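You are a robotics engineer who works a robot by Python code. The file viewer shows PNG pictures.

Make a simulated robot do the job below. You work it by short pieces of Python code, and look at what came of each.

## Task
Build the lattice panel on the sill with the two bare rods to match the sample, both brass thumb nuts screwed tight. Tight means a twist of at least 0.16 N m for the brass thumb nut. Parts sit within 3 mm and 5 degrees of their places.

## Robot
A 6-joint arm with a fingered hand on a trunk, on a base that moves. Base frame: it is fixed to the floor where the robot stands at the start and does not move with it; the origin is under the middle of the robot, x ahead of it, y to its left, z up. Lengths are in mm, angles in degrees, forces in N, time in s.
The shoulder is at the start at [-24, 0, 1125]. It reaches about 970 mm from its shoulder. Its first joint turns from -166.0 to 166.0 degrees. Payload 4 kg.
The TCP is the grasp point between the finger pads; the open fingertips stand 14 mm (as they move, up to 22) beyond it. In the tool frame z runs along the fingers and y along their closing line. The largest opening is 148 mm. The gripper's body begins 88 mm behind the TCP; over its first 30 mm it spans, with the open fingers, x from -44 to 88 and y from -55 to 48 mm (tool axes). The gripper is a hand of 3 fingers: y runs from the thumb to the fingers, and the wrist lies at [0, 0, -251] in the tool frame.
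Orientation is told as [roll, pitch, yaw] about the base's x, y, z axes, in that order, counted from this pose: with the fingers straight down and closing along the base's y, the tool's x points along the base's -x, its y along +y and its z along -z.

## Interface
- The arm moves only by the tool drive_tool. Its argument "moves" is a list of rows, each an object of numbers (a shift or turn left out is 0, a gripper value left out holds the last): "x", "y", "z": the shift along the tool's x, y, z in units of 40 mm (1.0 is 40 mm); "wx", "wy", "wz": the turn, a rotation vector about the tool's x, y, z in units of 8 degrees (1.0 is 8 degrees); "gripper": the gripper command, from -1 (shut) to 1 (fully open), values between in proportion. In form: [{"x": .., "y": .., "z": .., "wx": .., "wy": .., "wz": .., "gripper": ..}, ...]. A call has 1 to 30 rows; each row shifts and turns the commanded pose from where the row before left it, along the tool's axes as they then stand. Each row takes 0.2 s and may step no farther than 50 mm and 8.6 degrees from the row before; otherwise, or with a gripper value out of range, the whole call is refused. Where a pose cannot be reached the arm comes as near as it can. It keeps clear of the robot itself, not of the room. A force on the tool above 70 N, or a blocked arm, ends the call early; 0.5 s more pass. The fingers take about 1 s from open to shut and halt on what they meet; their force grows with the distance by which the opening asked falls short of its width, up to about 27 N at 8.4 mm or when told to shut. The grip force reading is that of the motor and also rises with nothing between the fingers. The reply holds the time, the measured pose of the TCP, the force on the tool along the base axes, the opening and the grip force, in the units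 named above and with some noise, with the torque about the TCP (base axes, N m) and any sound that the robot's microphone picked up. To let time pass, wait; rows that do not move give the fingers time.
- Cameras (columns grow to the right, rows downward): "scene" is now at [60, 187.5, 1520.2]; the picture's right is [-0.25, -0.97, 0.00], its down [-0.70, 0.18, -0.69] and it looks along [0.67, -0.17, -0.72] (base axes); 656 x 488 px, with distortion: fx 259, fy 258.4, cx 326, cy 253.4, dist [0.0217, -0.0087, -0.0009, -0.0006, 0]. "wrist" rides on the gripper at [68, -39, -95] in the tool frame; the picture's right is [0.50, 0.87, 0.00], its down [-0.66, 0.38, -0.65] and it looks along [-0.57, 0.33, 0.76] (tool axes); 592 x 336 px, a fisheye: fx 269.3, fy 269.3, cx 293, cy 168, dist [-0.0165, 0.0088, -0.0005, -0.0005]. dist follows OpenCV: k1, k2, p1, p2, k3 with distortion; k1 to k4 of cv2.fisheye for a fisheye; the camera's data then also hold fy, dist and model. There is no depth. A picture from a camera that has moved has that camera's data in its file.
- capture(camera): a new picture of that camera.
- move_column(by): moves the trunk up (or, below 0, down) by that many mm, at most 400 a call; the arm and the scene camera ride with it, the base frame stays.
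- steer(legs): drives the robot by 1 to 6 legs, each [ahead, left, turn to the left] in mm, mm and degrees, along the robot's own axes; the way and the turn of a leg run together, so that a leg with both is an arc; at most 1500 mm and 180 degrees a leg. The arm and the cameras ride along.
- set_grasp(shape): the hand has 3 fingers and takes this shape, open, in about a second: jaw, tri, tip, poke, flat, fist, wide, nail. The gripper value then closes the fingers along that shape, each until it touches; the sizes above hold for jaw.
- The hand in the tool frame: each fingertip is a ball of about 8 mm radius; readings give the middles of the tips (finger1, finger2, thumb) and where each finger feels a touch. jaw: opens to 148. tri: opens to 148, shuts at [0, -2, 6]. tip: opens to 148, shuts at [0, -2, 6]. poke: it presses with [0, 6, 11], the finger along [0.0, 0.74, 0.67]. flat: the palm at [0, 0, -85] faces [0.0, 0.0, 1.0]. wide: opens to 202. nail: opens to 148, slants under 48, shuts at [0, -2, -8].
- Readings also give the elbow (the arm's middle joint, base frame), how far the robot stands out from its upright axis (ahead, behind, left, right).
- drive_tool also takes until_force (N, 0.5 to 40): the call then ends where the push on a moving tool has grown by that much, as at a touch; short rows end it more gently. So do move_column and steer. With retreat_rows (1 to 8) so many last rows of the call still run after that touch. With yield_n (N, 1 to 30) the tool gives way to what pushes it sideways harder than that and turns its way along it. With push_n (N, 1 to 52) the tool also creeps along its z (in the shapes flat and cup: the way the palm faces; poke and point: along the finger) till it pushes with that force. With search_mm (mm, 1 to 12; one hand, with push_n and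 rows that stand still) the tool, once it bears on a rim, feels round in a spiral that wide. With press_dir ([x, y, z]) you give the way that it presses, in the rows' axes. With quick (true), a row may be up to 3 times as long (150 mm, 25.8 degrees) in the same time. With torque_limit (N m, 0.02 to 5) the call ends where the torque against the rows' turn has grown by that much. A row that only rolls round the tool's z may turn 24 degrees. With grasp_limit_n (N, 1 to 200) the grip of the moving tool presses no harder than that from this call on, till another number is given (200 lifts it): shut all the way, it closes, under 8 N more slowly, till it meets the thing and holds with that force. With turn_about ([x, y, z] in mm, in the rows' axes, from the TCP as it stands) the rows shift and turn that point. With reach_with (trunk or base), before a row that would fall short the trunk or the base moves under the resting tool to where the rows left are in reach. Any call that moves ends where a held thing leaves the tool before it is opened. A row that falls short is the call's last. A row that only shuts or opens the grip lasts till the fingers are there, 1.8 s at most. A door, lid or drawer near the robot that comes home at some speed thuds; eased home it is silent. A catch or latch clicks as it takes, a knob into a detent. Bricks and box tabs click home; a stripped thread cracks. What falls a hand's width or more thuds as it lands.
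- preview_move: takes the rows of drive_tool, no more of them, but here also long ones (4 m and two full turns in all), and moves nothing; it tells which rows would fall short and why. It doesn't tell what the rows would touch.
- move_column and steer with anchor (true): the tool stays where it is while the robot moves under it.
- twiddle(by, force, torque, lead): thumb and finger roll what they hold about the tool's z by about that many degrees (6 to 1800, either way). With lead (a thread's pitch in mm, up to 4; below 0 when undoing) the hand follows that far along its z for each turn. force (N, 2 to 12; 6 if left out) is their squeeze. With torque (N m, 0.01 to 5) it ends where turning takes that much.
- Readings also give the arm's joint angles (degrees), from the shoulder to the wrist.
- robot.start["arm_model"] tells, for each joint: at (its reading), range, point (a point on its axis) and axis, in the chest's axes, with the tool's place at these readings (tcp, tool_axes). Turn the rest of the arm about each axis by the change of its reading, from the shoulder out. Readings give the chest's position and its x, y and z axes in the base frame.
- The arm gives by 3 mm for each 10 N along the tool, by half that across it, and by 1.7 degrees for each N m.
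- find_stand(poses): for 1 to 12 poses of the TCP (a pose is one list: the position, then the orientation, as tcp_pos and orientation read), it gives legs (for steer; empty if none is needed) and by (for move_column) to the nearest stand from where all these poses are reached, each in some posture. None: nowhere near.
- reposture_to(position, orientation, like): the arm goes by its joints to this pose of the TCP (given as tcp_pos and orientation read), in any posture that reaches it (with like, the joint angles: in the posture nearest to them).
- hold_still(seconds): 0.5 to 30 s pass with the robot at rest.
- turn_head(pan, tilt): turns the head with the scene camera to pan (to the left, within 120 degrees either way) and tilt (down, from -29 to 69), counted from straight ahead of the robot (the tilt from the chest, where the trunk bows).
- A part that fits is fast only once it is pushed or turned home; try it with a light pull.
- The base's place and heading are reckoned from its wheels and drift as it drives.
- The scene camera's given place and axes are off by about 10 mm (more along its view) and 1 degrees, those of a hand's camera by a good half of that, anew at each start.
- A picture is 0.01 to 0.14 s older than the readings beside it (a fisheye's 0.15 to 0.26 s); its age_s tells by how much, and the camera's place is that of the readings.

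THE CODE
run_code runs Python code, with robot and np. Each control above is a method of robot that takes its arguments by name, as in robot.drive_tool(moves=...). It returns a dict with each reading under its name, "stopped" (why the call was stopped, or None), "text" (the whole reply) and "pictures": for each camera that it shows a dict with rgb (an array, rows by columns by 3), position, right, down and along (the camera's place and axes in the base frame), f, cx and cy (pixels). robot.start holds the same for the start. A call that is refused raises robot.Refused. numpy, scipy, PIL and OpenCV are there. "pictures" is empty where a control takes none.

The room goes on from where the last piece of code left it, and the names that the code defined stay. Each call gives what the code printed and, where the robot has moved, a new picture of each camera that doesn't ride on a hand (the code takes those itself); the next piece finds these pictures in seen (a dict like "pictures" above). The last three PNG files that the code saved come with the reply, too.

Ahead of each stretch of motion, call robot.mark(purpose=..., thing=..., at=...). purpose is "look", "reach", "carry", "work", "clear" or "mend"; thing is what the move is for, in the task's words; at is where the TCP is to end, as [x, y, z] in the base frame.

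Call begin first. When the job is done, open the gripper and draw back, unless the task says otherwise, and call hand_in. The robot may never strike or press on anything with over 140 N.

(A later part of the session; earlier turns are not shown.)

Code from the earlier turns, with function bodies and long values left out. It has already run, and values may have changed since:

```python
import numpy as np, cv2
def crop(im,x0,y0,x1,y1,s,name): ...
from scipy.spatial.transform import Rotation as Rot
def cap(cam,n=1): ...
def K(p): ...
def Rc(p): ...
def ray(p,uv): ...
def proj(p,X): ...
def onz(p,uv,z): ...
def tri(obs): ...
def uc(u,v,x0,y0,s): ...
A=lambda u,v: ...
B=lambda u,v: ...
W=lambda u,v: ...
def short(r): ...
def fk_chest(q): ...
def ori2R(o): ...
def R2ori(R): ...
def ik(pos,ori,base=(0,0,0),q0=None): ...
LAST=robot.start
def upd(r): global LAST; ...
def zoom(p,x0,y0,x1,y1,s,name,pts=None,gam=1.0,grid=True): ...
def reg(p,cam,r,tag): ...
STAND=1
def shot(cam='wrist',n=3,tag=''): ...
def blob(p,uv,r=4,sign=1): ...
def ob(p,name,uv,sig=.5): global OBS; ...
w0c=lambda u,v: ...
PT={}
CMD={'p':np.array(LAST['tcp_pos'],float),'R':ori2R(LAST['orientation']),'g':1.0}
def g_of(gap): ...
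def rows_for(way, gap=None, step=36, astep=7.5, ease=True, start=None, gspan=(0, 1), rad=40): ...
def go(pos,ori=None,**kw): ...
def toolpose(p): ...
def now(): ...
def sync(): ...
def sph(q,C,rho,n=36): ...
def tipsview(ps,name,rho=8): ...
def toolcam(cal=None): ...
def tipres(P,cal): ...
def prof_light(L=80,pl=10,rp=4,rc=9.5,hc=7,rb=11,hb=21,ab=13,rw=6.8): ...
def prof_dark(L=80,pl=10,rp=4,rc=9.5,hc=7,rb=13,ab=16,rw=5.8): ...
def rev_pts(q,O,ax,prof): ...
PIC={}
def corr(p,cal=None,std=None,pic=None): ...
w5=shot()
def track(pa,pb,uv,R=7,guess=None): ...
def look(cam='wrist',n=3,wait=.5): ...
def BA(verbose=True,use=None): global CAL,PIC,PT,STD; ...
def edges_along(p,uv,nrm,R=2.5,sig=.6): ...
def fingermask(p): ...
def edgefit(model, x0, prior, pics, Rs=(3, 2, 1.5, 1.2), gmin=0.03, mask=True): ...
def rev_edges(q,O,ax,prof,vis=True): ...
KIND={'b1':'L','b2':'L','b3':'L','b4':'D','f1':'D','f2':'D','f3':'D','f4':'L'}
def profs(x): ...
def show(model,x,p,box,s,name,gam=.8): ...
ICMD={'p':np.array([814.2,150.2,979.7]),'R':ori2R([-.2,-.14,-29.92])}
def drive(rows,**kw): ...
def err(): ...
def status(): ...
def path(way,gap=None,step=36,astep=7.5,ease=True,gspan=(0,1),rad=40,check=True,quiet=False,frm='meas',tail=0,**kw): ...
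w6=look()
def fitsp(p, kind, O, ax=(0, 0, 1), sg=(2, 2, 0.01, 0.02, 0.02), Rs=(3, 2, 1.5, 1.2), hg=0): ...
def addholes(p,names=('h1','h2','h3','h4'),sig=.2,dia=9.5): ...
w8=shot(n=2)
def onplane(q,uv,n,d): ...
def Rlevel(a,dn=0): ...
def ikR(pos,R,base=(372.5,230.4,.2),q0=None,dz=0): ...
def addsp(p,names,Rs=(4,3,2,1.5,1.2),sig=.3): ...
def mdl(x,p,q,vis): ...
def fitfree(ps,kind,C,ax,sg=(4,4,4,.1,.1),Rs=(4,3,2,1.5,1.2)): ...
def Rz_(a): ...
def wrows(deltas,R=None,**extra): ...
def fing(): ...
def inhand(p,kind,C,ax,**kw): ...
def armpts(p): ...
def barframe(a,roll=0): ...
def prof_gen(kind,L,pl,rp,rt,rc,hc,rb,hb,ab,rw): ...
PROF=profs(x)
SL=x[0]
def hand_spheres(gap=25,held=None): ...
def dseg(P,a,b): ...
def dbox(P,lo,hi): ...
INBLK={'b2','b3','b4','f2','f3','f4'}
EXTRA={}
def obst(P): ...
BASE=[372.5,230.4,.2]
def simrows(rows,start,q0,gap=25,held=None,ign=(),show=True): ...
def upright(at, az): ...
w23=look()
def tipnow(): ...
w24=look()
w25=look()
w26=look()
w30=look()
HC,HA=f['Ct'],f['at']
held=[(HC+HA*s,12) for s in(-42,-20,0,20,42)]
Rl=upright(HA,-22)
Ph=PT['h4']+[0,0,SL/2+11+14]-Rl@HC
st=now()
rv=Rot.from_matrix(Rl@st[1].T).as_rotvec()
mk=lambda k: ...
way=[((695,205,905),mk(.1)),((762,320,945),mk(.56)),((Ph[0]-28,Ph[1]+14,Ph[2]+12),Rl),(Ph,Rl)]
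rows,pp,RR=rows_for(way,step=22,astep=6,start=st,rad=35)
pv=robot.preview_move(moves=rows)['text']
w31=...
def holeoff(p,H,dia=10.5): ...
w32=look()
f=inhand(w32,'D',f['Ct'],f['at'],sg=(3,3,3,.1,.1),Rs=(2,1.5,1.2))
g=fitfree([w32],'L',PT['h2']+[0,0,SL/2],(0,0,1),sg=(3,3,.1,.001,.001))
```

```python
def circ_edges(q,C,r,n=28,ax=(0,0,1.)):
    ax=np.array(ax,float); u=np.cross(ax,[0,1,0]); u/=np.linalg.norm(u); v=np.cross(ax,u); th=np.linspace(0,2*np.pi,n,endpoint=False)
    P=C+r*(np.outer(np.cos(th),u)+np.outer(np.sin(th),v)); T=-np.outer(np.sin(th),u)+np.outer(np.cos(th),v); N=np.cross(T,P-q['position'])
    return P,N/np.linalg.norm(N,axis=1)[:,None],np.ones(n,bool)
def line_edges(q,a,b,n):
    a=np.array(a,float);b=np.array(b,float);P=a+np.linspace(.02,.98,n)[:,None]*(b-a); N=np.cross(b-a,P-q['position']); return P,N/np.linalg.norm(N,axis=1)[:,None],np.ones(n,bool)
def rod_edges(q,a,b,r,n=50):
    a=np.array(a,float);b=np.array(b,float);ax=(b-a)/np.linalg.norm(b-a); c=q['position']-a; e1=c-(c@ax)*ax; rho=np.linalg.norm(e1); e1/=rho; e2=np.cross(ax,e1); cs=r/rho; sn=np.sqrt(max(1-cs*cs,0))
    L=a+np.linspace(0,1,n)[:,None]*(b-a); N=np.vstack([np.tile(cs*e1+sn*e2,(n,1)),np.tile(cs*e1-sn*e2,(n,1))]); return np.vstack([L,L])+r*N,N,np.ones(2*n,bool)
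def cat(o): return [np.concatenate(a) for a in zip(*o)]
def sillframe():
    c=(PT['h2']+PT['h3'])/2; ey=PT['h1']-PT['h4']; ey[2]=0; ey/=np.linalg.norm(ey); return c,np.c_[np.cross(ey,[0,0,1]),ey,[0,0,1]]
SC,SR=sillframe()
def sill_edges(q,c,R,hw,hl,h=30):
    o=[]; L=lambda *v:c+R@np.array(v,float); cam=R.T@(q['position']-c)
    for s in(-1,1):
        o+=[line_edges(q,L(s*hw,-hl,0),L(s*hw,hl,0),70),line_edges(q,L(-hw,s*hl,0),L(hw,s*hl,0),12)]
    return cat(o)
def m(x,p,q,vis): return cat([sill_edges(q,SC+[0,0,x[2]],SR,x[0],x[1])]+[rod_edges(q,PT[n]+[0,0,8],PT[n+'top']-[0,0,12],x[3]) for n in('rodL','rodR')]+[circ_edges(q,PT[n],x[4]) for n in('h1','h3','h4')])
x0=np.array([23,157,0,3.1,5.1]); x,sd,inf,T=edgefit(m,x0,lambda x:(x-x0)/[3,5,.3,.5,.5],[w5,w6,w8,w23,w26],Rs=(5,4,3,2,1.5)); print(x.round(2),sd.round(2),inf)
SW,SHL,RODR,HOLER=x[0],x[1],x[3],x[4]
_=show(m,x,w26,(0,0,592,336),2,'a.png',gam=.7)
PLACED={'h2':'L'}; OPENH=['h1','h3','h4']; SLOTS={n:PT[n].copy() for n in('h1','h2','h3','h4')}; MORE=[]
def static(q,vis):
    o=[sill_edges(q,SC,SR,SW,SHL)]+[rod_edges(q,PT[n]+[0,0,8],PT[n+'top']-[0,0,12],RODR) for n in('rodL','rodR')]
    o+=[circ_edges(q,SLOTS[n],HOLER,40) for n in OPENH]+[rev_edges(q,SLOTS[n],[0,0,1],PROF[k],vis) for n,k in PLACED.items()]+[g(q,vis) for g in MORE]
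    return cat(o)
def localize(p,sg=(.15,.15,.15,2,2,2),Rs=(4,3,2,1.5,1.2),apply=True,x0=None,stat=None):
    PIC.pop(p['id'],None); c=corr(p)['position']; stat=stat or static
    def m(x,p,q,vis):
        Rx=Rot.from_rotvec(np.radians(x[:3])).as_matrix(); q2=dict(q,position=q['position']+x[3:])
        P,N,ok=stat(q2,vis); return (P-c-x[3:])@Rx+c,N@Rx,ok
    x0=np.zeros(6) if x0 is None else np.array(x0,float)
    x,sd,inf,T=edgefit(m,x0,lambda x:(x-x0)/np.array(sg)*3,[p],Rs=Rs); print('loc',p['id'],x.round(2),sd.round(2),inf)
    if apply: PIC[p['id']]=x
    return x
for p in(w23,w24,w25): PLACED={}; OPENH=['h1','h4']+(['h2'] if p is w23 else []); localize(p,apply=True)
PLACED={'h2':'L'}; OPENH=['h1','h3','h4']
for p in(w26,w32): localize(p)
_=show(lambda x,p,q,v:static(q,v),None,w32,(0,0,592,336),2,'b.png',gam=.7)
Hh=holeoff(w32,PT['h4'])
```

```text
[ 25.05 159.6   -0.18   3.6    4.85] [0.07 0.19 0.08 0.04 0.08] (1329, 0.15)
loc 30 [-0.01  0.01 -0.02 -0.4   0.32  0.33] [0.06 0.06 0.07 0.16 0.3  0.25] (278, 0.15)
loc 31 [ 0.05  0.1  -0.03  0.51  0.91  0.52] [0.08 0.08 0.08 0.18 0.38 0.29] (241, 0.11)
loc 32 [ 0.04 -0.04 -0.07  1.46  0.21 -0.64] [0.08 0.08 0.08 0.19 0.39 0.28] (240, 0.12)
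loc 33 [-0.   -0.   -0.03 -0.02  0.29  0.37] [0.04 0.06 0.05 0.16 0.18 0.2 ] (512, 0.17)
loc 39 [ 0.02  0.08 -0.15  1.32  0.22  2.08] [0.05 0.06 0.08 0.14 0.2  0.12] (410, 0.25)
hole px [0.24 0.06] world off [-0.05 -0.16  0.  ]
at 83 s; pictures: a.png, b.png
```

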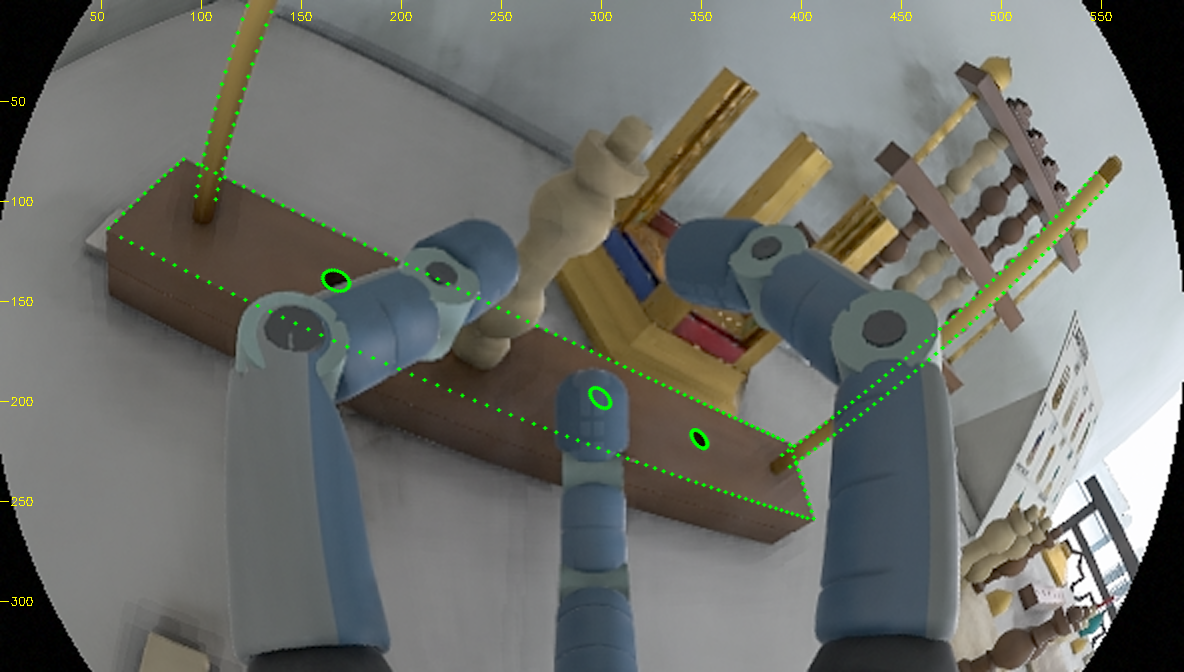

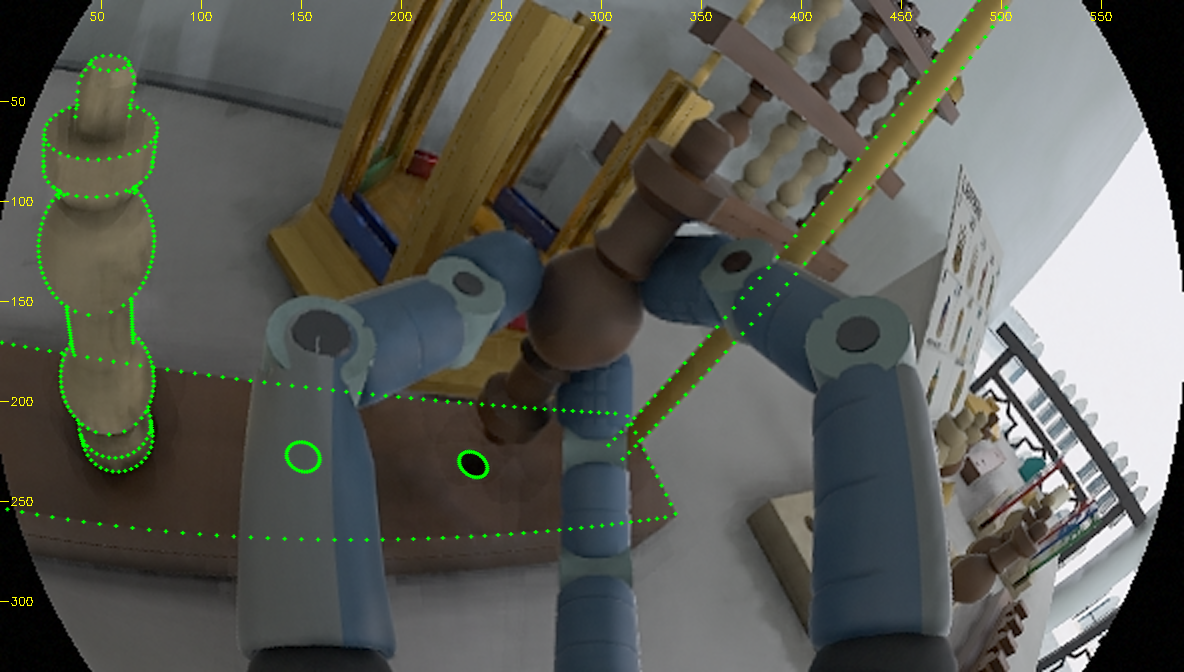

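```python
rawpose=toolpose
def toolpose(p):
    q=corr(p); tc=toolcam(); R=Rc(q)@Rc(tc).T; return q['position']-R@tc['position'],R
def now():
    p=robot.capture(camera='wrist')['pictures']['wrist']; p=dict(p,cam='wrist',stand=STAND); return toolpose(p)
def setcmd(p): 
    t,R=toolpose(p); print('cmd shift',(t-ICMD['p']).round(2),np.degrees(Rot.from_matrix(R@ICMD['R'].T).as_rotvec()).round(2)); ICMD['p'],ICMD['R']=t,R
def cmd(): return ICMD['p'].copy(),ICMD['R'].copy()
setcmd(w32)
f=inhand(w32,'D',f['Ct'],f['at'],sg=(3,3,3,.1,.1),Rs=(2,1.5,1.2)); HC,HA=f['Ct'],f['at']
t,R=cmd(); ax=R@HA; dR=Rot.from_rotvec(np.cross(ax,[0,0,1])).as_matrix(); Rn=dR@R
Pn=PT['h4']+[0,0,2.5+11.2+SL/2]-Rn@HC; print((Pn-t).round(2))
r=path([(Pn,Rn)],step=4,frm='cmd',tail=1)
w33=look(); localize(w33); setcmd(w33)
f=inhand(w33,'D',f['Ct'],f['at'],sg=(3,3,3,.1,.1),Rs=(2,1.5,1.2)); tp=f['C']-f['ax']*(SL/2+11.2); print('tip-hole',(tp-PT['h4']).round(2))
zoom(w33,200,160,300,250,9,'b.png',gam=.55,pts=proj(corr(w33),np.vstack([circ_edges(corr(w33),PT['h4'],5)[0],tp])));
```

```text
cmd shift [ 1.05 -1.17 -0.43] [-0.08 -0.07 -0.34]
in tool [ 0.9 -2.2  4.8] [0.999 0.017 0.04 ] world [855.6 341.2 918. ] [-0.013  0.013  1.   ] [0.26 0.25 0.15 0.   0.  ] (214, 0.29)
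[ -0.75   0.6  -11.32]
t 85.0 stop None | pose [848.2 341.  906.1] [161.99  87.36 -40.29] err [-1.46 -0.6   0.51  0.05 -0.25  0.11] F [0.2, 0.4, -0.4] T [0.0, 0.0, 0.0] gap 27.6 4.4
loc 40 [-0.12  0.04 -0.11  1.9   1.05  0.6 ] [0.06 0.06 0.08 0.14 0.2  0.12] (396, 0.25)
cmd shift [ 0.33 -0.03  1.19] [-0.07 -0.19 -0.  ]
in tool [ 1.  -2.2  4.6] [0.999 0.017 0.038] world [855.1 341.9 907.9] [-0.006  0.002  1.   ] [0.26 0.24 0.15 0.   0.  ] (219, 0.3)
tip-hole [0.54 0.01 3.82]
at 85 s; pictures: scene, b.png
```

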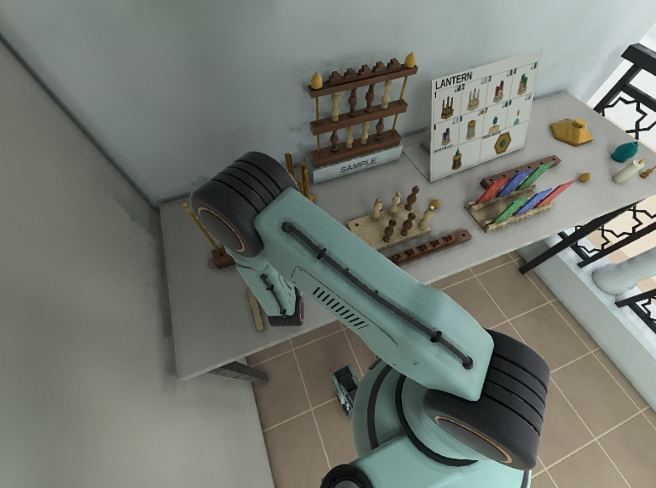

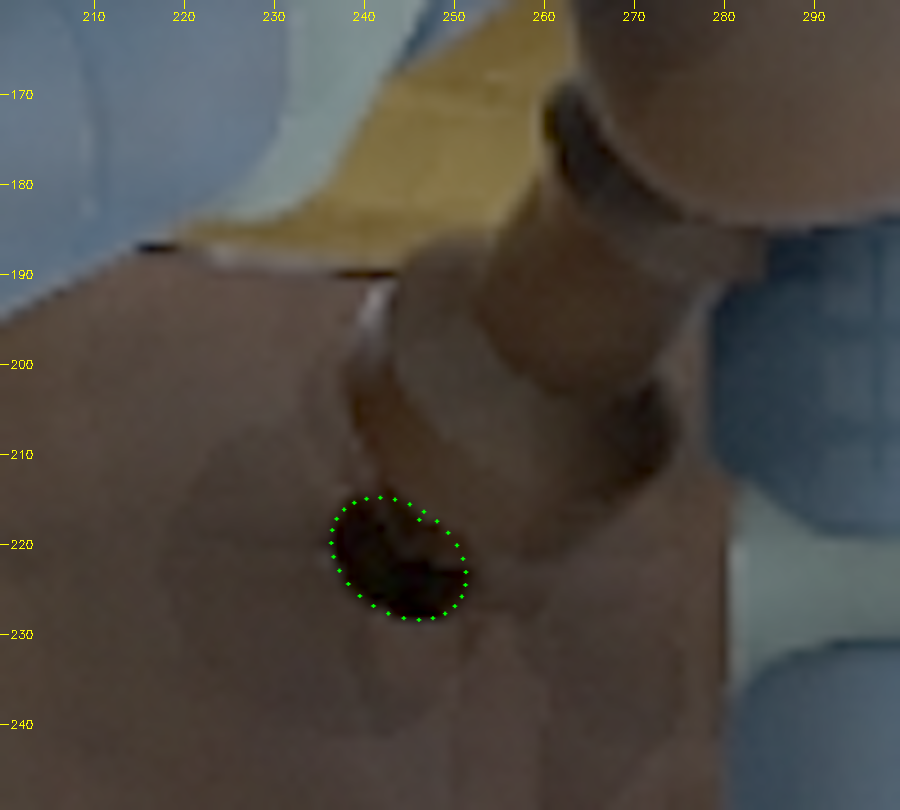

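```python
r=drive(wrows([[-.3,0,-1.2],[0,0,-1.5],[0,0,-1.5],[0,0,-1.5],[0,0,-1.6],[0,0,-1.6],[0,0,-1.5],[0,0,-1.2],[0,0,-1],[0,0,-.8]]),until_force=2.5)
w34=look(); status(); fing(); print(LAST.get('mean force')); OPENH=['h1','h3']
localize(w34); setcmd(w34)
f=inhand(w34,'D',f['Ct'],f['at'],sg=(3,3,3,.1,.1),Rs=(4,3,2,1.5)); print('shoulder',(f['C']-f['ax']*SL/2-PT['h4']).round(1))
_=show(f['m'],f['x'],w34,(190,40,400,260),5,'b.png',gam=.6)
```

```text
t 88.3 stop None | pose [848.9 340.7 892.5] [158.88  87.3  -43.26] err [-0.78 -0.86 -0.86 -0.03 -0.    0.24] F [0.0, 0.6, -0.4] T [-0.03, 0.0, -0.05] gap 27.6 4.1
   tips [[17.2, 11.0, 5.3], [-15.5, 9.8, 5.0], [0.1, -21.3, 5.7]] touch [[18.3, 5.8, 4.8], [-16.3, 4.5, 5.0], [1.4, -15.7, 5.6]] gap 27.6 force 4.1 F [0.0, 0.6, -0.4]
[0.35, 0.02, -0.55]
loc 41 [-0.   -0.06 -0.33  0.4   0.95  1.25] [0.05 0.07 0.08 0.16 0.2  0.16] (303, 0.22)
cmd shift [-0.77 -0.35  0.47] [-0.03 -0.06 -0.09]
in tool [ 1.  -2.2  4.6] [0.999 0.016 0.038] world [854.  341.5 894.9] [-0.006  0.003  1.   ] [0.26 0.25 0.16 0.   0.  ] (226, 0.38)
shoulder [-0.6 -0.5  2.1]
at 88 s; pictures: scene, b.png
```

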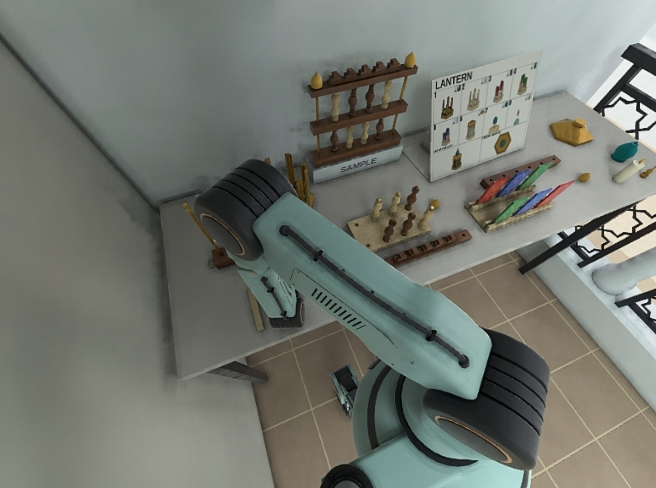

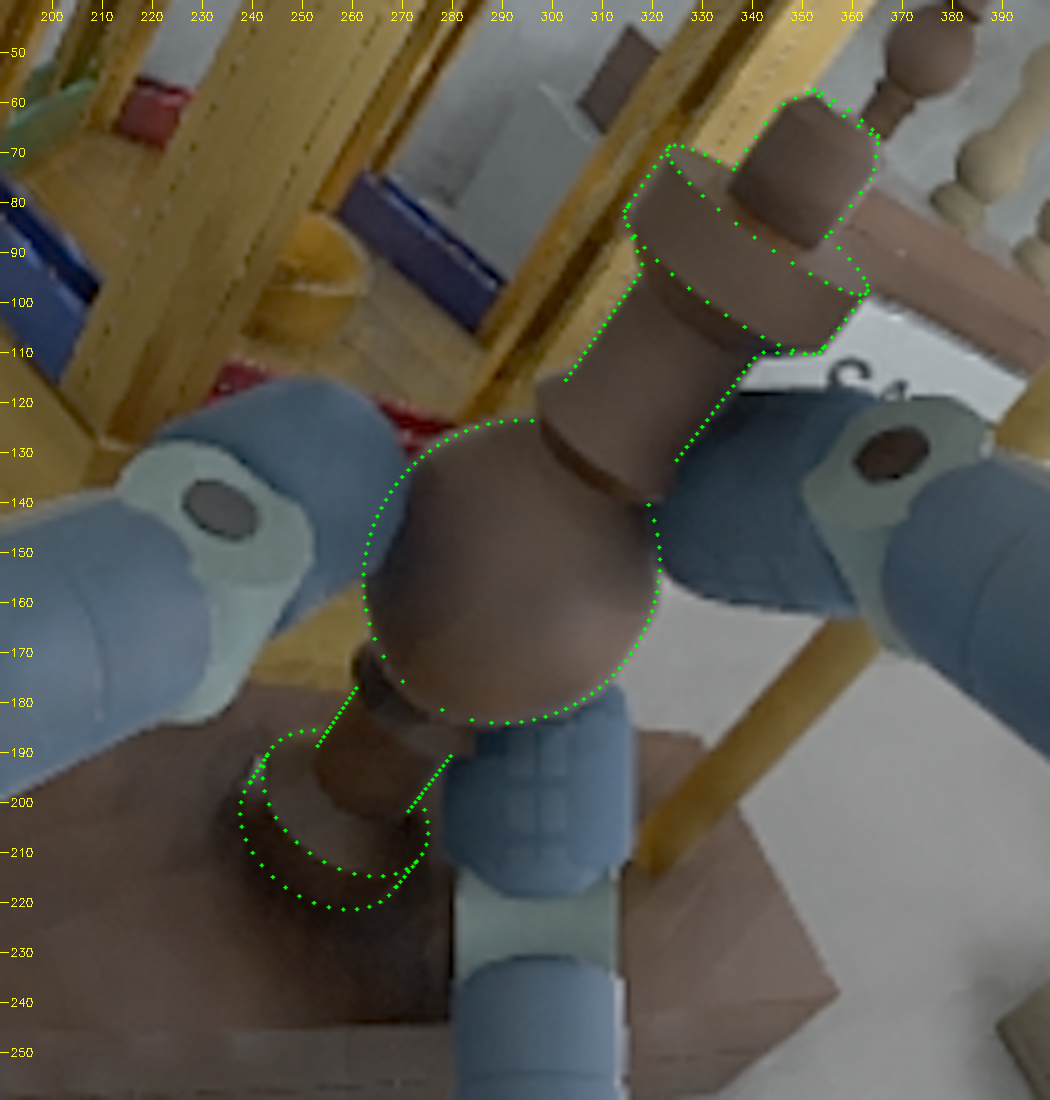

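```python
robot.mark(purpose='clear',thing='dark spindle in the fourth hole',at=[812,358,908])
zt=ICMD['R'][:,2].copy(); zt[2]=0
r=drive([{'gripper':g_of(38)}]); fing()
r=drive(wrows([-zt*3+[0,0,1.5],-zt*7+[0,0,2.5],-zt*12+[0,0,4],-zt*12+[0,0,4],-zt*6+[0,0,2]]))
w35=look(); status(); fing(); localize(w35); setcmd(w35)
f=fitfree([w35],'D',PT['h4']+[0,0,SL/2],(0,0,1),sg=(3,3,3,.1,.1)); print((f['C']-f['ax']*SL/2-PT['h4']).round(1),f['ax'].round(3),f['inf'])
_=show(f['m'],f['x'],w35,(190,20,400,220),5,'b.png',gam=.6)
PLACED['h4']='D'
def addplaced(n):
    H=SLOTS[n].copy(); EXTRA['s_'+n]=lambda P:np.minimum.reduce([dseg(P,H+[0,0,20],H+[0,0,65])-13,dseg(P,H+[0,0,8],H+[0,0,78])-10.5,dseg(P,H,H+[0,0,92])-5])
addplaced('h2');addplaced('h4')
Rv=ori2R([0,0,-30]); st=cmd(); rv=Rot.from_matrix(Rv@st[1].T).as_rotvec(); mk=lambda k:Rot.from_rotvec(k*rv).as_matrix()@st[1]; print(np.degrees(np.linalg.norm(rv)))
tg=PT['mb2']
way=[((785,350,945),mk(.12)),((752,240,985),mk(.6)),((tg[0]-8,tg[1]+8,1000),Rv),((tg[0],tg[1],958),Rv)]
rows,pp,RR=rows_for(way,gap=44,step=32,astep=8,start=st,rad=35); print(len(rows))
simrows(rows,st,LAST['joint angles'],gap=44); print(robot.preview_move(moves=rows)['text'])
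```

```text
tips [[21.3, 13.3, 4.9], [-18.1, 11.6, 5.3], [-0.5, -27.3, 5.7]] touch [None, [-42.5, 20.1, -12.9], None] gap 36.3 force 0.1 F [-0.5, 0.1, 1.0]
t 91.3 stop None | pose [810.4 356.  908.7] [158.39  87.27 -43.93] err [-1.6  -0.43  0.91 -0.03  0.06  0.16] F [0.0, -0.3, 0.5] T [0.02, 0.05, -0.01] gap 38.3 0.0
   tips [[23.0, 14.1, 5.3], [-22.7, 13.6, 5.9], [-0.5, -27.3, 5.7]] touch None gap 38.3 force 0.0 F [0.0, -0.3, 0.5]
loc 42 [ 0.05  0.04 -0.02  1.68  0.51 -0.26] [0.06 0.07 0.07 0.18 0.2  0.18] (445, 0.2)
cmd shift [0.01 0.12 0.53] [0.02 0.09 0.14]
[ 0.2  0.6 -0. ] [ 0.007 -0.004  1.   ] (232, 0.3)
174.01730014256896
25
1 [808. 356. 914.] [ -40.   59.  129. -118.  103.  -83.] 0.0 (24.6, 's_h4', 'finger')
2 [798. 353. 927.] [ -38.   57.  135. -124.  106.  -86.] 0.0 (34.4, 's_h4', 'finger')
3 [790. 348. 938.] [ -36.   55.  141. -132.  109.  -91.] 0.0 (42.6, 's_h4', 'finger')
4 [785. 341. 945.] [ -31.   53.  146. -142.  111.  -97.] 0.0 (49.6, 's_h4', 'finger')
5 [780. 332. 951.] [ -25.   51.  151. -153.  113. -105.] 0.0 (53.9, 's_h4', 'finger')
6 [777. 322. 955.] [ -18.   48.  154. -167.  112. -115.] 0.0 (58.9, 's_h4', 'finger')
7 [774. 312. 959.] [ -10.   44.  157. -180.  108. -125.] 0.0 (60.3, 'rodR', 'finger')
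8 [771. 302. 962.] [  -2.   39.  158. -193.  101. -134.] 0.0 (62.5, 'rodR', 'finger')
9 [768. 292. 966.] [   5.   34.  158. -203.   90. -140.] 0.0 (64.7, 'rodR', 'finger')
10 [764. 282. 970.] [  11.   28.  158. -213.   79. -143.] 0.0 (66.7, 'rodR', 'finger')
11 [761. 271. 974.] [  16.   22.  156. -222.   69. -143.] 0.0 (69.8, 'rodR', 'finger')
12 [759. 261. 977.] [  20.   17.  154. -232.   60. -140.] 0.0 (73.4, 'rodR', 'finger')
13 [758. 250. 980.] [  22.   13.  150. -243.   52. -136.] 0.0 (77.1, 'rodR', 'finger')
14 [758. 238. 983.] [  23.   11.  147. -255.   46. -129.] 0.0 (80.7, 'rodR', 'finger')
15 [759. 225. 986.] [  24.    9.  142. -267.   42. -122.] 0.0 (84.5, 'rodR', 'finger')
16 [763. 210. 988.] [  24.    9.  138. -281.   39. -114.] 0.0 (88.5, 'rodR', 'finger')
17 [769. 195. 990.] [  24.    9.  133. -295.   38. -105.] 0.0 (74.7, 'f2', 'finger')
18 [774. 179. 992.] [  23.   10.  128. -308.   39.  -98.] 0.0 (62.6, 'f2', 'finger')
19 [780. 164. 993.] [  22.   11.  123. -320.   40.  -91.] 0.0 (54.0, 'f2', 'finger')
20 [786. 148. 995.] [  21.   12.  119. -330.   42.  -86.] 0.0 (52.1, 'f2', 'finger')
21 [791. 133. 997.] [  20.   14.  114. -340.   44.  -83.] 0.0 (53.4, 'b2', 'finger')
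22 [797. 117. 997.] [  18.   15.  111. -349.   46.  -80.] 0.0 (48.9, 'b2', 'finger')
23 [805. 100. 987.] [  17.   18.  107. -356.   47.  -79.] 0.0 (40.8, 'b2', 'finger')
24 [810.  94. 965.] [  17.   21.  107. -357.   45.  -79.] 0.0 (25.3, 'b2', 'finger')
25 [811.  93. 958.] [  17.   22.  107. -357.   44.  -79.] 0.0 (21.9, 'b2', 'finger')
[(21.9, 'b2', 'finger', 25), (22.0, 's_h4', 'finger', 1), (26.6, 'table', 'wrist', 1), (27.9, 'b3', 'finger', 25), (30.1, 'sill', 'finger', 1), (31.4, 'sticks', 'wrist', 1)]
would fall short: row 5, 6, 7, 8, 9, 10, 11, 12, 13, 14, 15, 16, 17, 18, 19, 20, 21, 22, 23, 24 (row 5: joint 3 at its end (1 is at the shoulder); short by 11.0 mm and 7.0 degrees; another posture of the arm reaches the last pose; with reach_with the robot looks for a place from which the rows are in reach)
fingertips at the last pose, as now bent (base frame): [[798.0, 117.0, 951.0], [838.0, 94.0, 950.0], [798.0, 70.0, 950.0]]
at 91 s; pictures: scene, b.png
```

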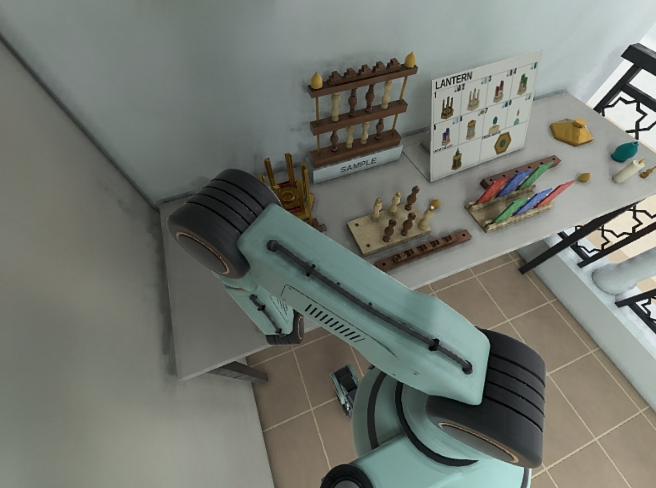

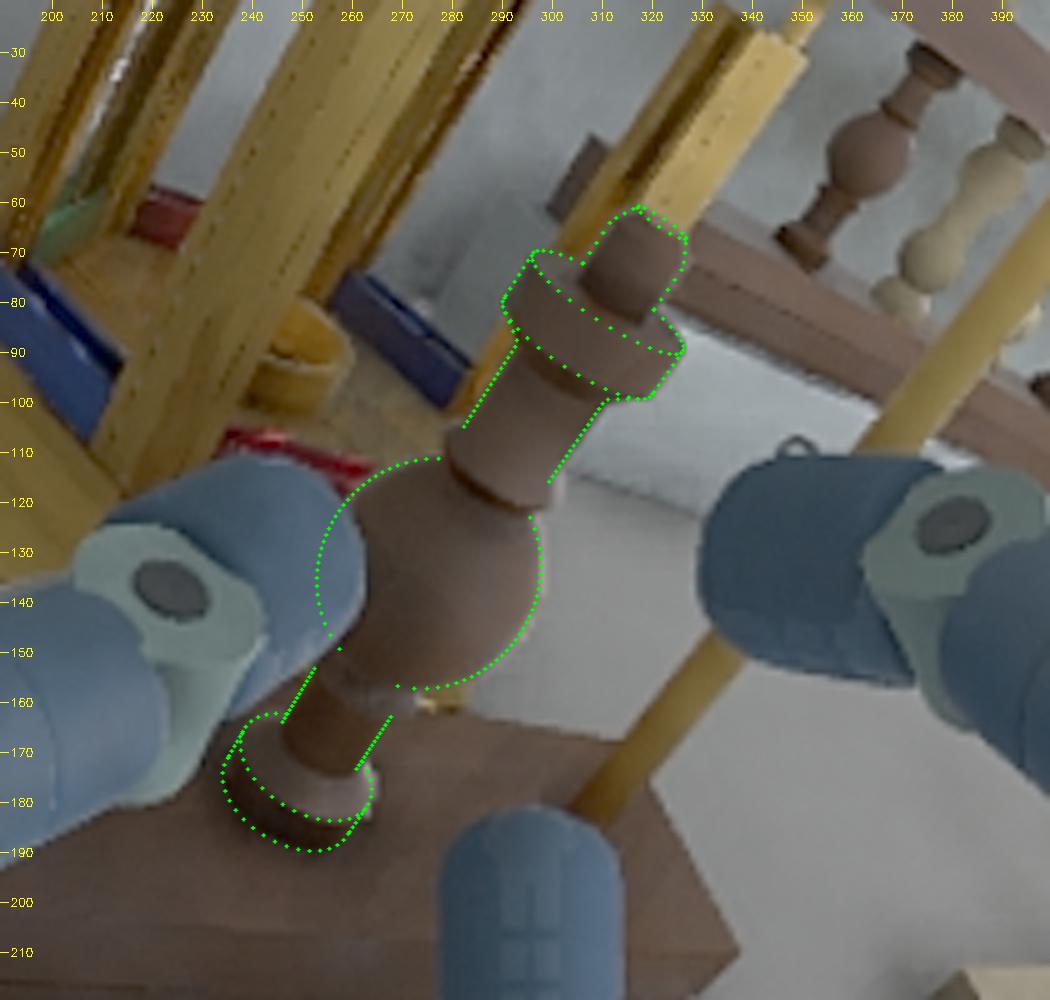

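```python
from scipy.spatial.transform import Slerp
def rows_for(way,gap=None,step=36,astep=7.5,ease=True,start=None,gspan=(0,1),rad=40):
    p0,Rr=cmd() if start is None else start
    P=[p0]+[np.array(w[0],float) for w in way]; Rs=[Rr]
    for w in way: Rs.append(Rs[-1] if w[1] is None else (np.array(w[1]) if np.ndim(w[1])==2 else ori2R(w[1])))
    S=np.r_[0,np.cumsum([np.degrees(Rot.from_matrix(b@a.T).magnitude())+1e-6 for a,b in zip(Rs[:-1],Rs[1:])])]; sl=Slerp(S,Rot.from_matrix(np.array(Rs)))
    Q=np.c_[np.array(P)/step,S/astep]; dense=[Q[0]]
    for i in range(1,len(Q)-1):
        l0=np.linalg.norm(P[i]-P[i-1]); l1=np.linalg.norm(P[i+1]-P[i])
        a=Q[i]+(Q[i-1]-Q[i])*min(.45,rad/max(l0,1e-6)); b=Q[i]+(Q[i+1]-Q[i])*min(.45,rad/max(l1,1e-6))
        for t in np.linspace(0,1,12): dense.append((1-t)**2*a+2*t*(1-t)*Q[i]+t*t*b)
    dense.append(Q[-1]); dense=np.array(dense)
    d=np.diff(dense,axis=0); s=np.r_[0,np.cumsum(np.maximum(np.linalg.norm(d[:,:3],axis=1),np.abs(d[:,3]))+1e-9)]; L=s[-1]
    if ease and L>.3:
        n=int(np.ceil(L+1.6)); w=np.ones(n); w[0]=.4; w[-1]=.25
        if n>3: w[-2]=.75
    else: n=max(1,int(np.ceil(L-1e-6))); w=np.ones(n)
    u=np.cumsum(w)/w.sum(); rows=[]; pp,RR=p0,Rr
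    for k,uu in enumerate(u):
        q=np.array([np.interp(uu*L,s,dense[:,j]) for j in range(4)])
        pn=q[:3]*step; Rn=sl(np.clip(q[3]*astep,0,S[-1])).as_matrix()
        dp=RR.T@(pn-pp)/40; dw=np.degrees(Rot.from_matrix(RR.T@Rn).as_rotvec())/8
        row=dict(zip(('x','y','z','wx','wy','wz'),[float(round(v,6)) for v in np.r_[dp,dw]]))
        if gap is not None and (k+1)/n>=gspan[0]: row['gripper']=g_of(gap) if abs(g_of(gap)-CMD['g'])*74<25 else float(CMD['g']+(g_of(gap)-CMD['g'])*np.clip(((k+1)/n-gspan[0])/(gspan[1]-gspan[0]),0,1))
        rows.append(row); pp,RR=pn,Rn
    return rows,pp,RR
def plan(way,gap=None,hgap=None,held=None,minc=4,ign=(),show=False,run=True,dkw={},tail=0,**kw):
    st=cmd(); rows,pp,RR=rows_for(way,gap=gap,start=st,**kw); rows+=[{'x':0.}]*tail
    global WORST
    simrows(rows,st,LAST['joint angles'],gap=hgap or gap or LAST['finger_gap'],held=held,ign=ign,show=show)
    pv=robot.preview_move(moves=rows[:30])['text']; ok=pv.startswith('every') and len(rows)<=30 and WORST>=minc
    if not ok or not run: print('NOT RUN',len(rows),WORST,pv[:300]); return None
    r=drive(rows,**dkw); print('ran',len(rows),'rows; stop',r['stopped'],r['joint angles']); return r
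def simrows(rows,start,q0,gap=25,held=None,ign=(),show=True):
    global WORST
    p,R=start; p=p.copy(); q=np.array(q0,float)[[0,1,3,4,5,6]] if len(q0)==7 else np.array(q0,float); S=hand_spheres(gap,held); worst={}
    for i,w in enumerate(rows):
        for k in range(2):
            pp=p+R@np.array([w.get(c,0) for c in 'xyz'])*40*(k+1)/2; RR=R@Rot.from_rotvec(np.radians(8*np.array([w.get(c,0) for c in('wx','wy','wz')]))*(k+1)/2).as_matrix()
            q,e,el,wr=ikR(pp,RR,base=BASE,q0=q)
            P=np.vstack([pp+S[:,:3]@RR.T]+[wr+(el-wr)*t for t in(.15,.3,.5)]); rad=np.r_[S[:,3],55,58,60]; part=np.r_[S[:,4],5,5,5]
            D=obst(P); mn=(1e9,)
            for n,d in D.items():
                if n in ign: continue
                j=(d-rad).argmin(); v=(round(float((d-rad)[j]),1),n,['finger','palm','cam','wrist','held','forearm'][int(part[j])],i+1)
                if n not in worst or v<worst[n]: worst[n]=v
                mn=min(mn,v)
        p,R=pp,RR
        if show: print(i+1,p.round(),q,e,mn[:3])
    W_=sorted(worst.values()); WORST=W_[0][0]; print(W_[:4],'end q',q); return p,R,q
rv2=rv*(1-2*np.pi/np.linalg.norm(rv)); mk=lambda k:Rot.from_rotvec(k*rv2).as_matrix()@st[1]
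way=[((780,350,945),mk(.12)),((735,280,975),mk(.42)),((745,170,1000),mk(.72)),((tg[0]-8,tg[1]+6,1000),Rv),((tg[0],tg[1],958),Rv)]
plan(way,gap=44,step=32,astep=8.2,rad=35,show=True,run=False)
```

```text
1 [807. 356. 914.] [ -41.   59.  126. -113.  102.  -80.] 0.0 (25.4, 's_h4', 'finger')
2 [796. 353. 927.] [ -44.   57.  125. -105.  100.  -77.] 0.0 (32.4, 's_h4', 'finger')
3 [786. 349. 938.] [-46.  55. 124. -98.  98. -73.] 0.0 (37.9, 's_h4', 'finger')
4 [778. 342. 945.] [-46.  53. 123. -92.  96. -70.] 0.0 (43.7, 's_h4', 'finger')
5 [770. 334. 951.] [-46.  51. 122. -87.  94. -67.] 0.0 (50.5, 's_h4', 'finger')
6 [764. 324. 956.] [-46.  49. 121. -82.  93. -65.] 0.0 (58.8, 's_h4', 'finger')
7 [757. 314. 960.] [-45.  47. 120. -78.  91. -62.] 0.0 (67.6, 'rodR', 'finger')
8 [751. 304. 964.] [-44.  44. 120. -73.  89. -59.] 0.0 (69.2, 'rodR', 'finger')
9 [745. 294. 969.] [-43.  42. 120. -70.  87. -57.] 0.0 (70.7, 'rodR', 'finger')
10 [741. 282. 973.] [-41.  39. 120. -66.  84. -55.] 0.0 (71.9, 'rodR', 'finger')
11 [739. 270. 977.] [-38.  36. 120. -63.  82. -53.] 0.0 (73.7, 'rodR', 'finger')
12 [738. 256. 980.] [-35.  32. 120. -61.  79. -52.] 0.0 (74.1, 'rodR', 'finger')
13 [739. 240. 984.] [-32.  29. 120. -58.  76. -52.] 0.0 (79.0, 'rodR', 'finger')
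14 [740. 225. 988.] [-28.  26. 120. -55.  72. -51.] 0.0 (69.2, 'rodR', 'palm')
15 [741. 209. 991.] [-24.  23. 119. -52.  69. -52.] 0.0 (60.9, 'rodR', 'palm')
16 [743. 194. 994.] [-19.  20. 119. -49.  65. -53.] 0.0 (57.6, 'rodR', 'palm')
17 [747. 180. 997.] [-15.  18. 118. -45.  62. -54.] 0.0 (57.8, 'rodR', 'palm')
18 [752. 167. 999.] [-10.  17. 117. -40.  59. -57.] 0.0 (61.8, 'rodR', 'palm')
19 [ 759.  154. 1000.] [ -5.  16. 116. -34.  56. -59.] 0.0 (69.8, 'rodR', 'palm')
20 [ 767.  143. 1000.] [ -1.  15. 114. -28.  54. -63.] 0.0 (67.6, 'b2', 'finger')
21 [ 776.  132. 1000.] [  4.  15. 112. -21.  52. -66.] 0.0 (59.0, 'b2', 'finger')
22 [ 785.  122. 1000.] [  8.  15. 110. -14.  50. -70.] 0.0 (52.7, 'b2', 'finger')
23 [794. 110. 998.] [ 13.  16. 109.  -6.  49. -74.] 0.0 (48.0, 'b2', 'finger')
24 [805.  98. 988.] [ 17.  18. 107.   2.  47. -78.] 0.0 (40.4, 'b2', 'finger')
25 [810.  94. 966.] [ 17.  21. 107.   3.  45. -79.] 0.0 (25.3, 'b2', 'finger')
26 [811.  93. 958.] [ 17.  22. 107.   3.  44. -79.] 0.0 (21.9, 'b2', 'finger')
[(21.9, 'b2', 'finger', 26), (23.1, 's_h4', 'finger', 1), (26.7, 'table', 'wrist', 1), (27.2, 'sticks', 'wrist', 1)] end q [ 17.  22. 107.   3.  44. -79.]
NOT RUN 26 21.9 every row is in reach
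fingertips at the last pose, as now bent (base frame): [[798.0, 117.0, 951.0], [837.0, 94.0, 950.0], [797.0, 70.0, 950.0]]
at 91 s; pictures: scene
```

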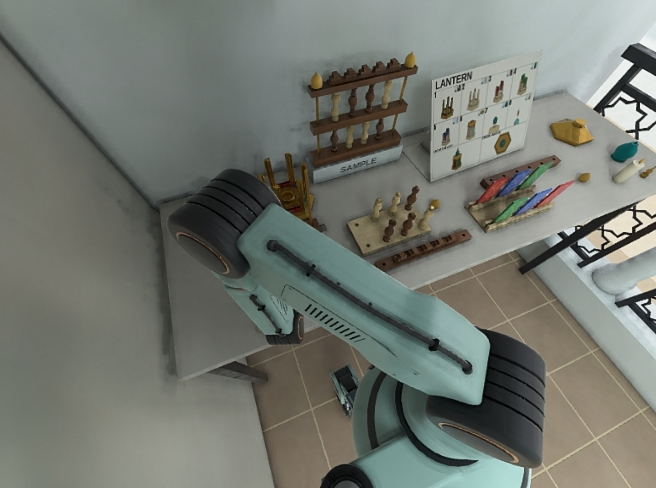

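```python
robot.mark(purpose='reach',thing='light spindle for the third hole',at=[811,93,889])
plan(way,gap=44,step=32,astep=8.2,rad=35)
def blockstat(q,vis):
    o=[rev_edges(q,PT['m'+n]-[0,0,SL/2],[0,0,1],PROF[KIND[n]],vis) for n in sorted(INBLK)]
    return cat(o)
def blk_and_sill(q,vis): return cat([blockstat(q,vis),static(q,vis)])
w36=look(); status(); fing(); localize(w36,stat=blk_and_sill); setcmd(w36)
def locsp(p,n):
    f=fitfree([p],KIND[n],PT['m'+n],(0,0,1),sg=(3,3,.01,.001,.001),Rs=(3,2,1.5,1.2)); print(n,'off',(f['C']-PT['m'+n]).round(2),f['inf']); return f
f=locsp(w36,'b2')
_=show(lambda x,p,q,v:blk_and_sill(q,v),None,w36,(0,0,592,336),2,'a.png',gam=.7)
```

```text
[(21.9, 'b2', 'finger', 26), (23.1, 's_h4', 'finger', 1), (26.7, 'table', 'wrist', 1), (27.2, 'sticks', 'wrist', 1)] end q [ 17.  22. 107.   3.  44. -79.]
ran 26 rows; stop None [17.2, 22.4, 0.0, 107.1, 3.2, 43.4, -79.6]
t 97.4 stop None | pose [809.3  93.6 955.5] [ -0.09   0.08 -29.64] err [-1.83  0.65 -2.46 -0.04  0.12  0.36] F [0.9, -0.3, -0.3] T [0.02, 0.01, 0.02] gap 44.0 0.0
   tips [[26.3, 15.4, 6.3], [-26.4, 14.8, 6.2], [-0.4, -29.6, 5.1]] touch None gap 44.0 force 0.0 F [0.9, -0.3, -0.3]
loc 43 [-0.06  0.01 -0.04  1.12  0.1  -0.07] [0.03 0.05 0.01 0.13 0.12 0.12] (1511, 0.2)
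cmd shift [-0.71  0.59 -2.54] [-0.1   0.13  0.32]
b2 off [ 0.08 -0.15  0.  ] (195, 0.2)
at 97 s; pictures: scene, a.png
```

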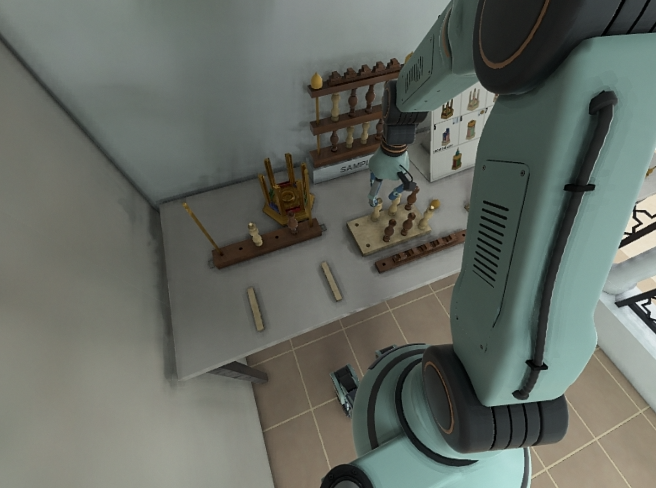

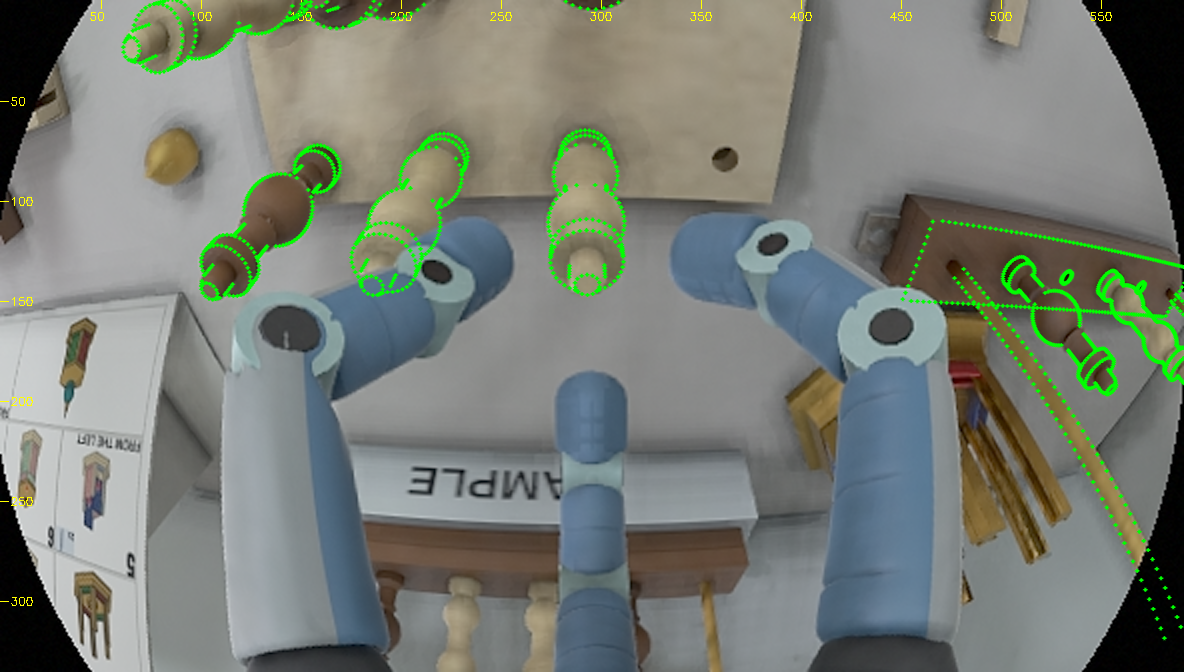

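```python
def descend(n,dz,R=Rv,f=None):
    C=(f['C'] if f else PT['m'+n])+[0,0,dz]; Pg=C-R@np.array([0,0,6.])
    return plan([(Pg+[0,0,0],R)],step=20,ign=(n,),minc=2)
descend('b2',.5,f=f)
w37=look(); status(); fing(); localize(w37,stat=blk_and_sill); setcmd(w37)
f=locsp(w37,'b2'); t,R=cmd(); print('in tool',(R.T@(f['C']-t)).round(2))
_=show(f['m'],f['x'],w37,(200,70,400,270),5,'b.png',gam=.7)
```

```text
[(4.9, 'b3', 'finger', 5), (30.4, 'f2', 'cam', 5), (30.9, 'f3', 'finger', 5), (34.3, 'block', 'finger', 5)] end q [ 17.  29. 108.   4.  35. -80.]
ran 5 rows; stop None [16.9, 29.4, 0.0, 108.4, 3.7, 35.0, -79.5]
t 99.3 stop None | pose [811.   93.8 890.5] [ -0.06   0.06 -30.15] err [-0.23  0.93  0.72 -0.02  0.08 -0.15] F [0.6, 0.7, 0.4] T [0.02, -0.01, 0.0] gap 44.0 0.1
   tips [[26.3, 15.4, 6.3], [-26.4, 14.8, 6.2], [-0.4, -29.6, 5.1]] touch None gap 44.0 force 0.1 F [0.6, 0.7, 0.4]
loc 44 [-0.04  0.08  0.03 -0.15 -0.64 -0.4 ] [0.02 0.05 0.02 0.08 0.07 0.09] (1165, 0.22)
cmd shift [-0.52  0.27  0.21] [-0.06  0.16 -0.12]
b2 off [ 0.03 -0.12  0.  ] (222, 0.18)
in tool [-0.54  0.04  6.71]
at 99 s; pictures: scene, b.png
```

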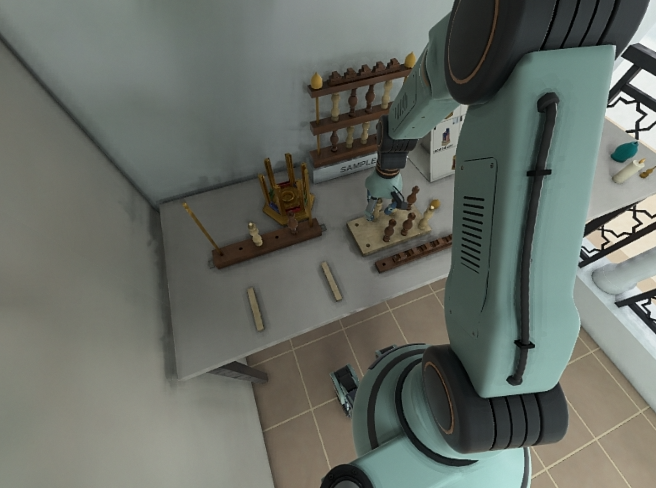

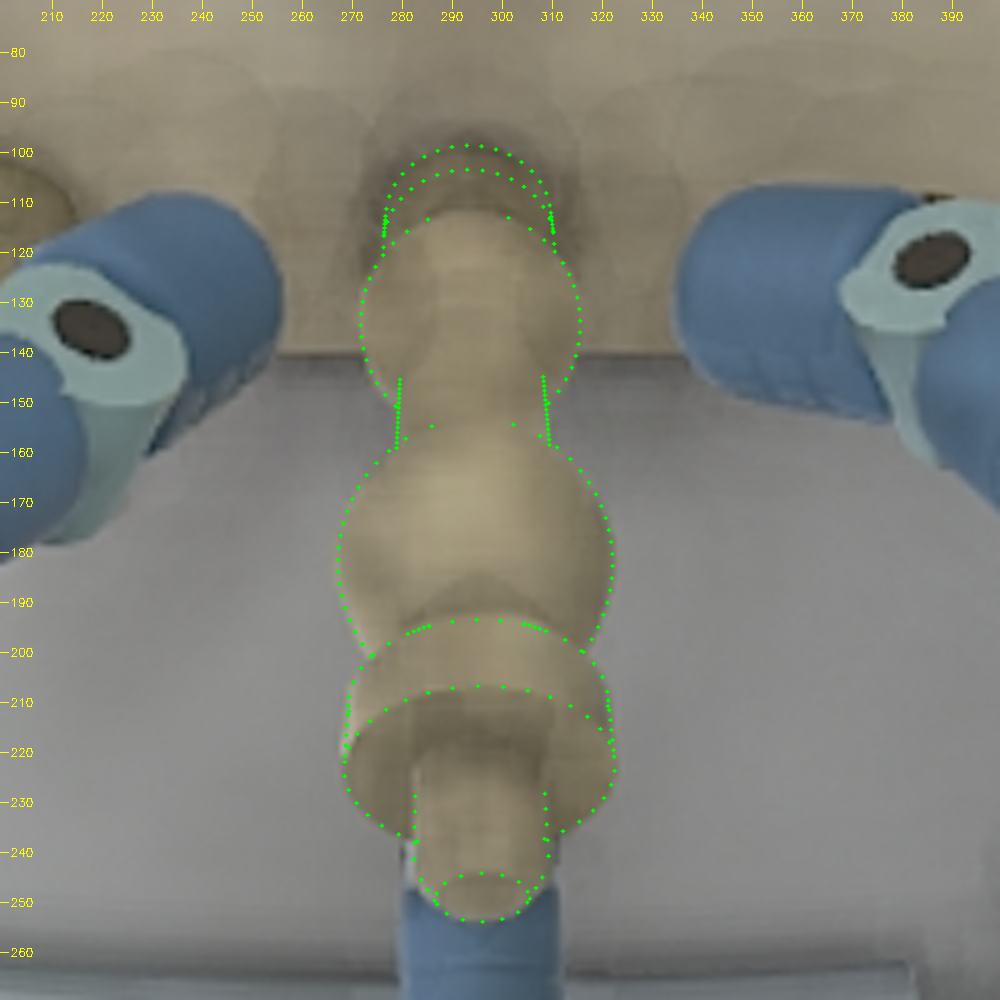

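```python
r=drive([{'gripper':-1}],grasp_limit_n=6); fing()
upd(robot.hold_still(seconds=.5)); fing()
w38=look(); fing(); print(LAST.get('mean force'))
def inhand(p,kind,C,ax,**kw):
    t,R=toolpose(p); f=fitfree([p],kind,t+R@np.array(C,float),R@np.array(ax,float),**kw); f['Ct']=R.T@(f['C']-t); f['at']=R.T@f['ax']
    print('in tool',f['Ct'].round(1),f['at'].round(3),'world',f['C'].round(1),f['ax'].round(3),f['sd'].round(2),f['inf']); return f
f=inhand(w38,'L',(0,0,6),(0,0,-1),sg=(3,3,3,.1,.1),Rs=(6,5,4,3,2,1.5))
_=show(f['m'],f['x'],w38,(200,70,400,270),5,'b.png',gam=.7)
```

```text
tips [[13.6, 8.4, 5.0], [-12.6, 5.8, 4.4], [0.3, -11.4, 4.4]] touch [[7.7, 5.8, 4.8], [-7.5, 3.8, 5.5], [1.3, -4.9, 6.6]] gap 11.3 force 6.4 F [-0.2, -0.1, -0.4]
   tips [[13.6, 8.4, 5.0], [-12.6, 5.8, 4.4], [0.3, -11.4, 4.4]] touch [[7.4, 6.9, 4.9], [-6.6, 4.4, 5.3], [0.6, -4.9, 6.1]] gap 11.3 force 5.7 F [0.0, 0.0, -0.2]
   tips [[13.6, 8.4, 5.0], [-12.6, 5.8, 4.4], [0.3, -11.4, 4.4]] touch [[6.9, 6.1, 5.1], [-7.1, 4.5, 4.9], [1.2, -5.2, 5.8]] gap 11.3 force 6.0 F [0.2, 0.3, 0.2]
[0.1, -0.02, -0.19]
in tool [-4.8  4.9 16.6] [-0.075  0.079 -0.994] world [817.6  95.6 873.9] [0.106 0.031 0.994] [0.61 0.1  0.82 0.01 0.  ] (126, 0.33)
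at 102 s; pictures: scene, b.png
```

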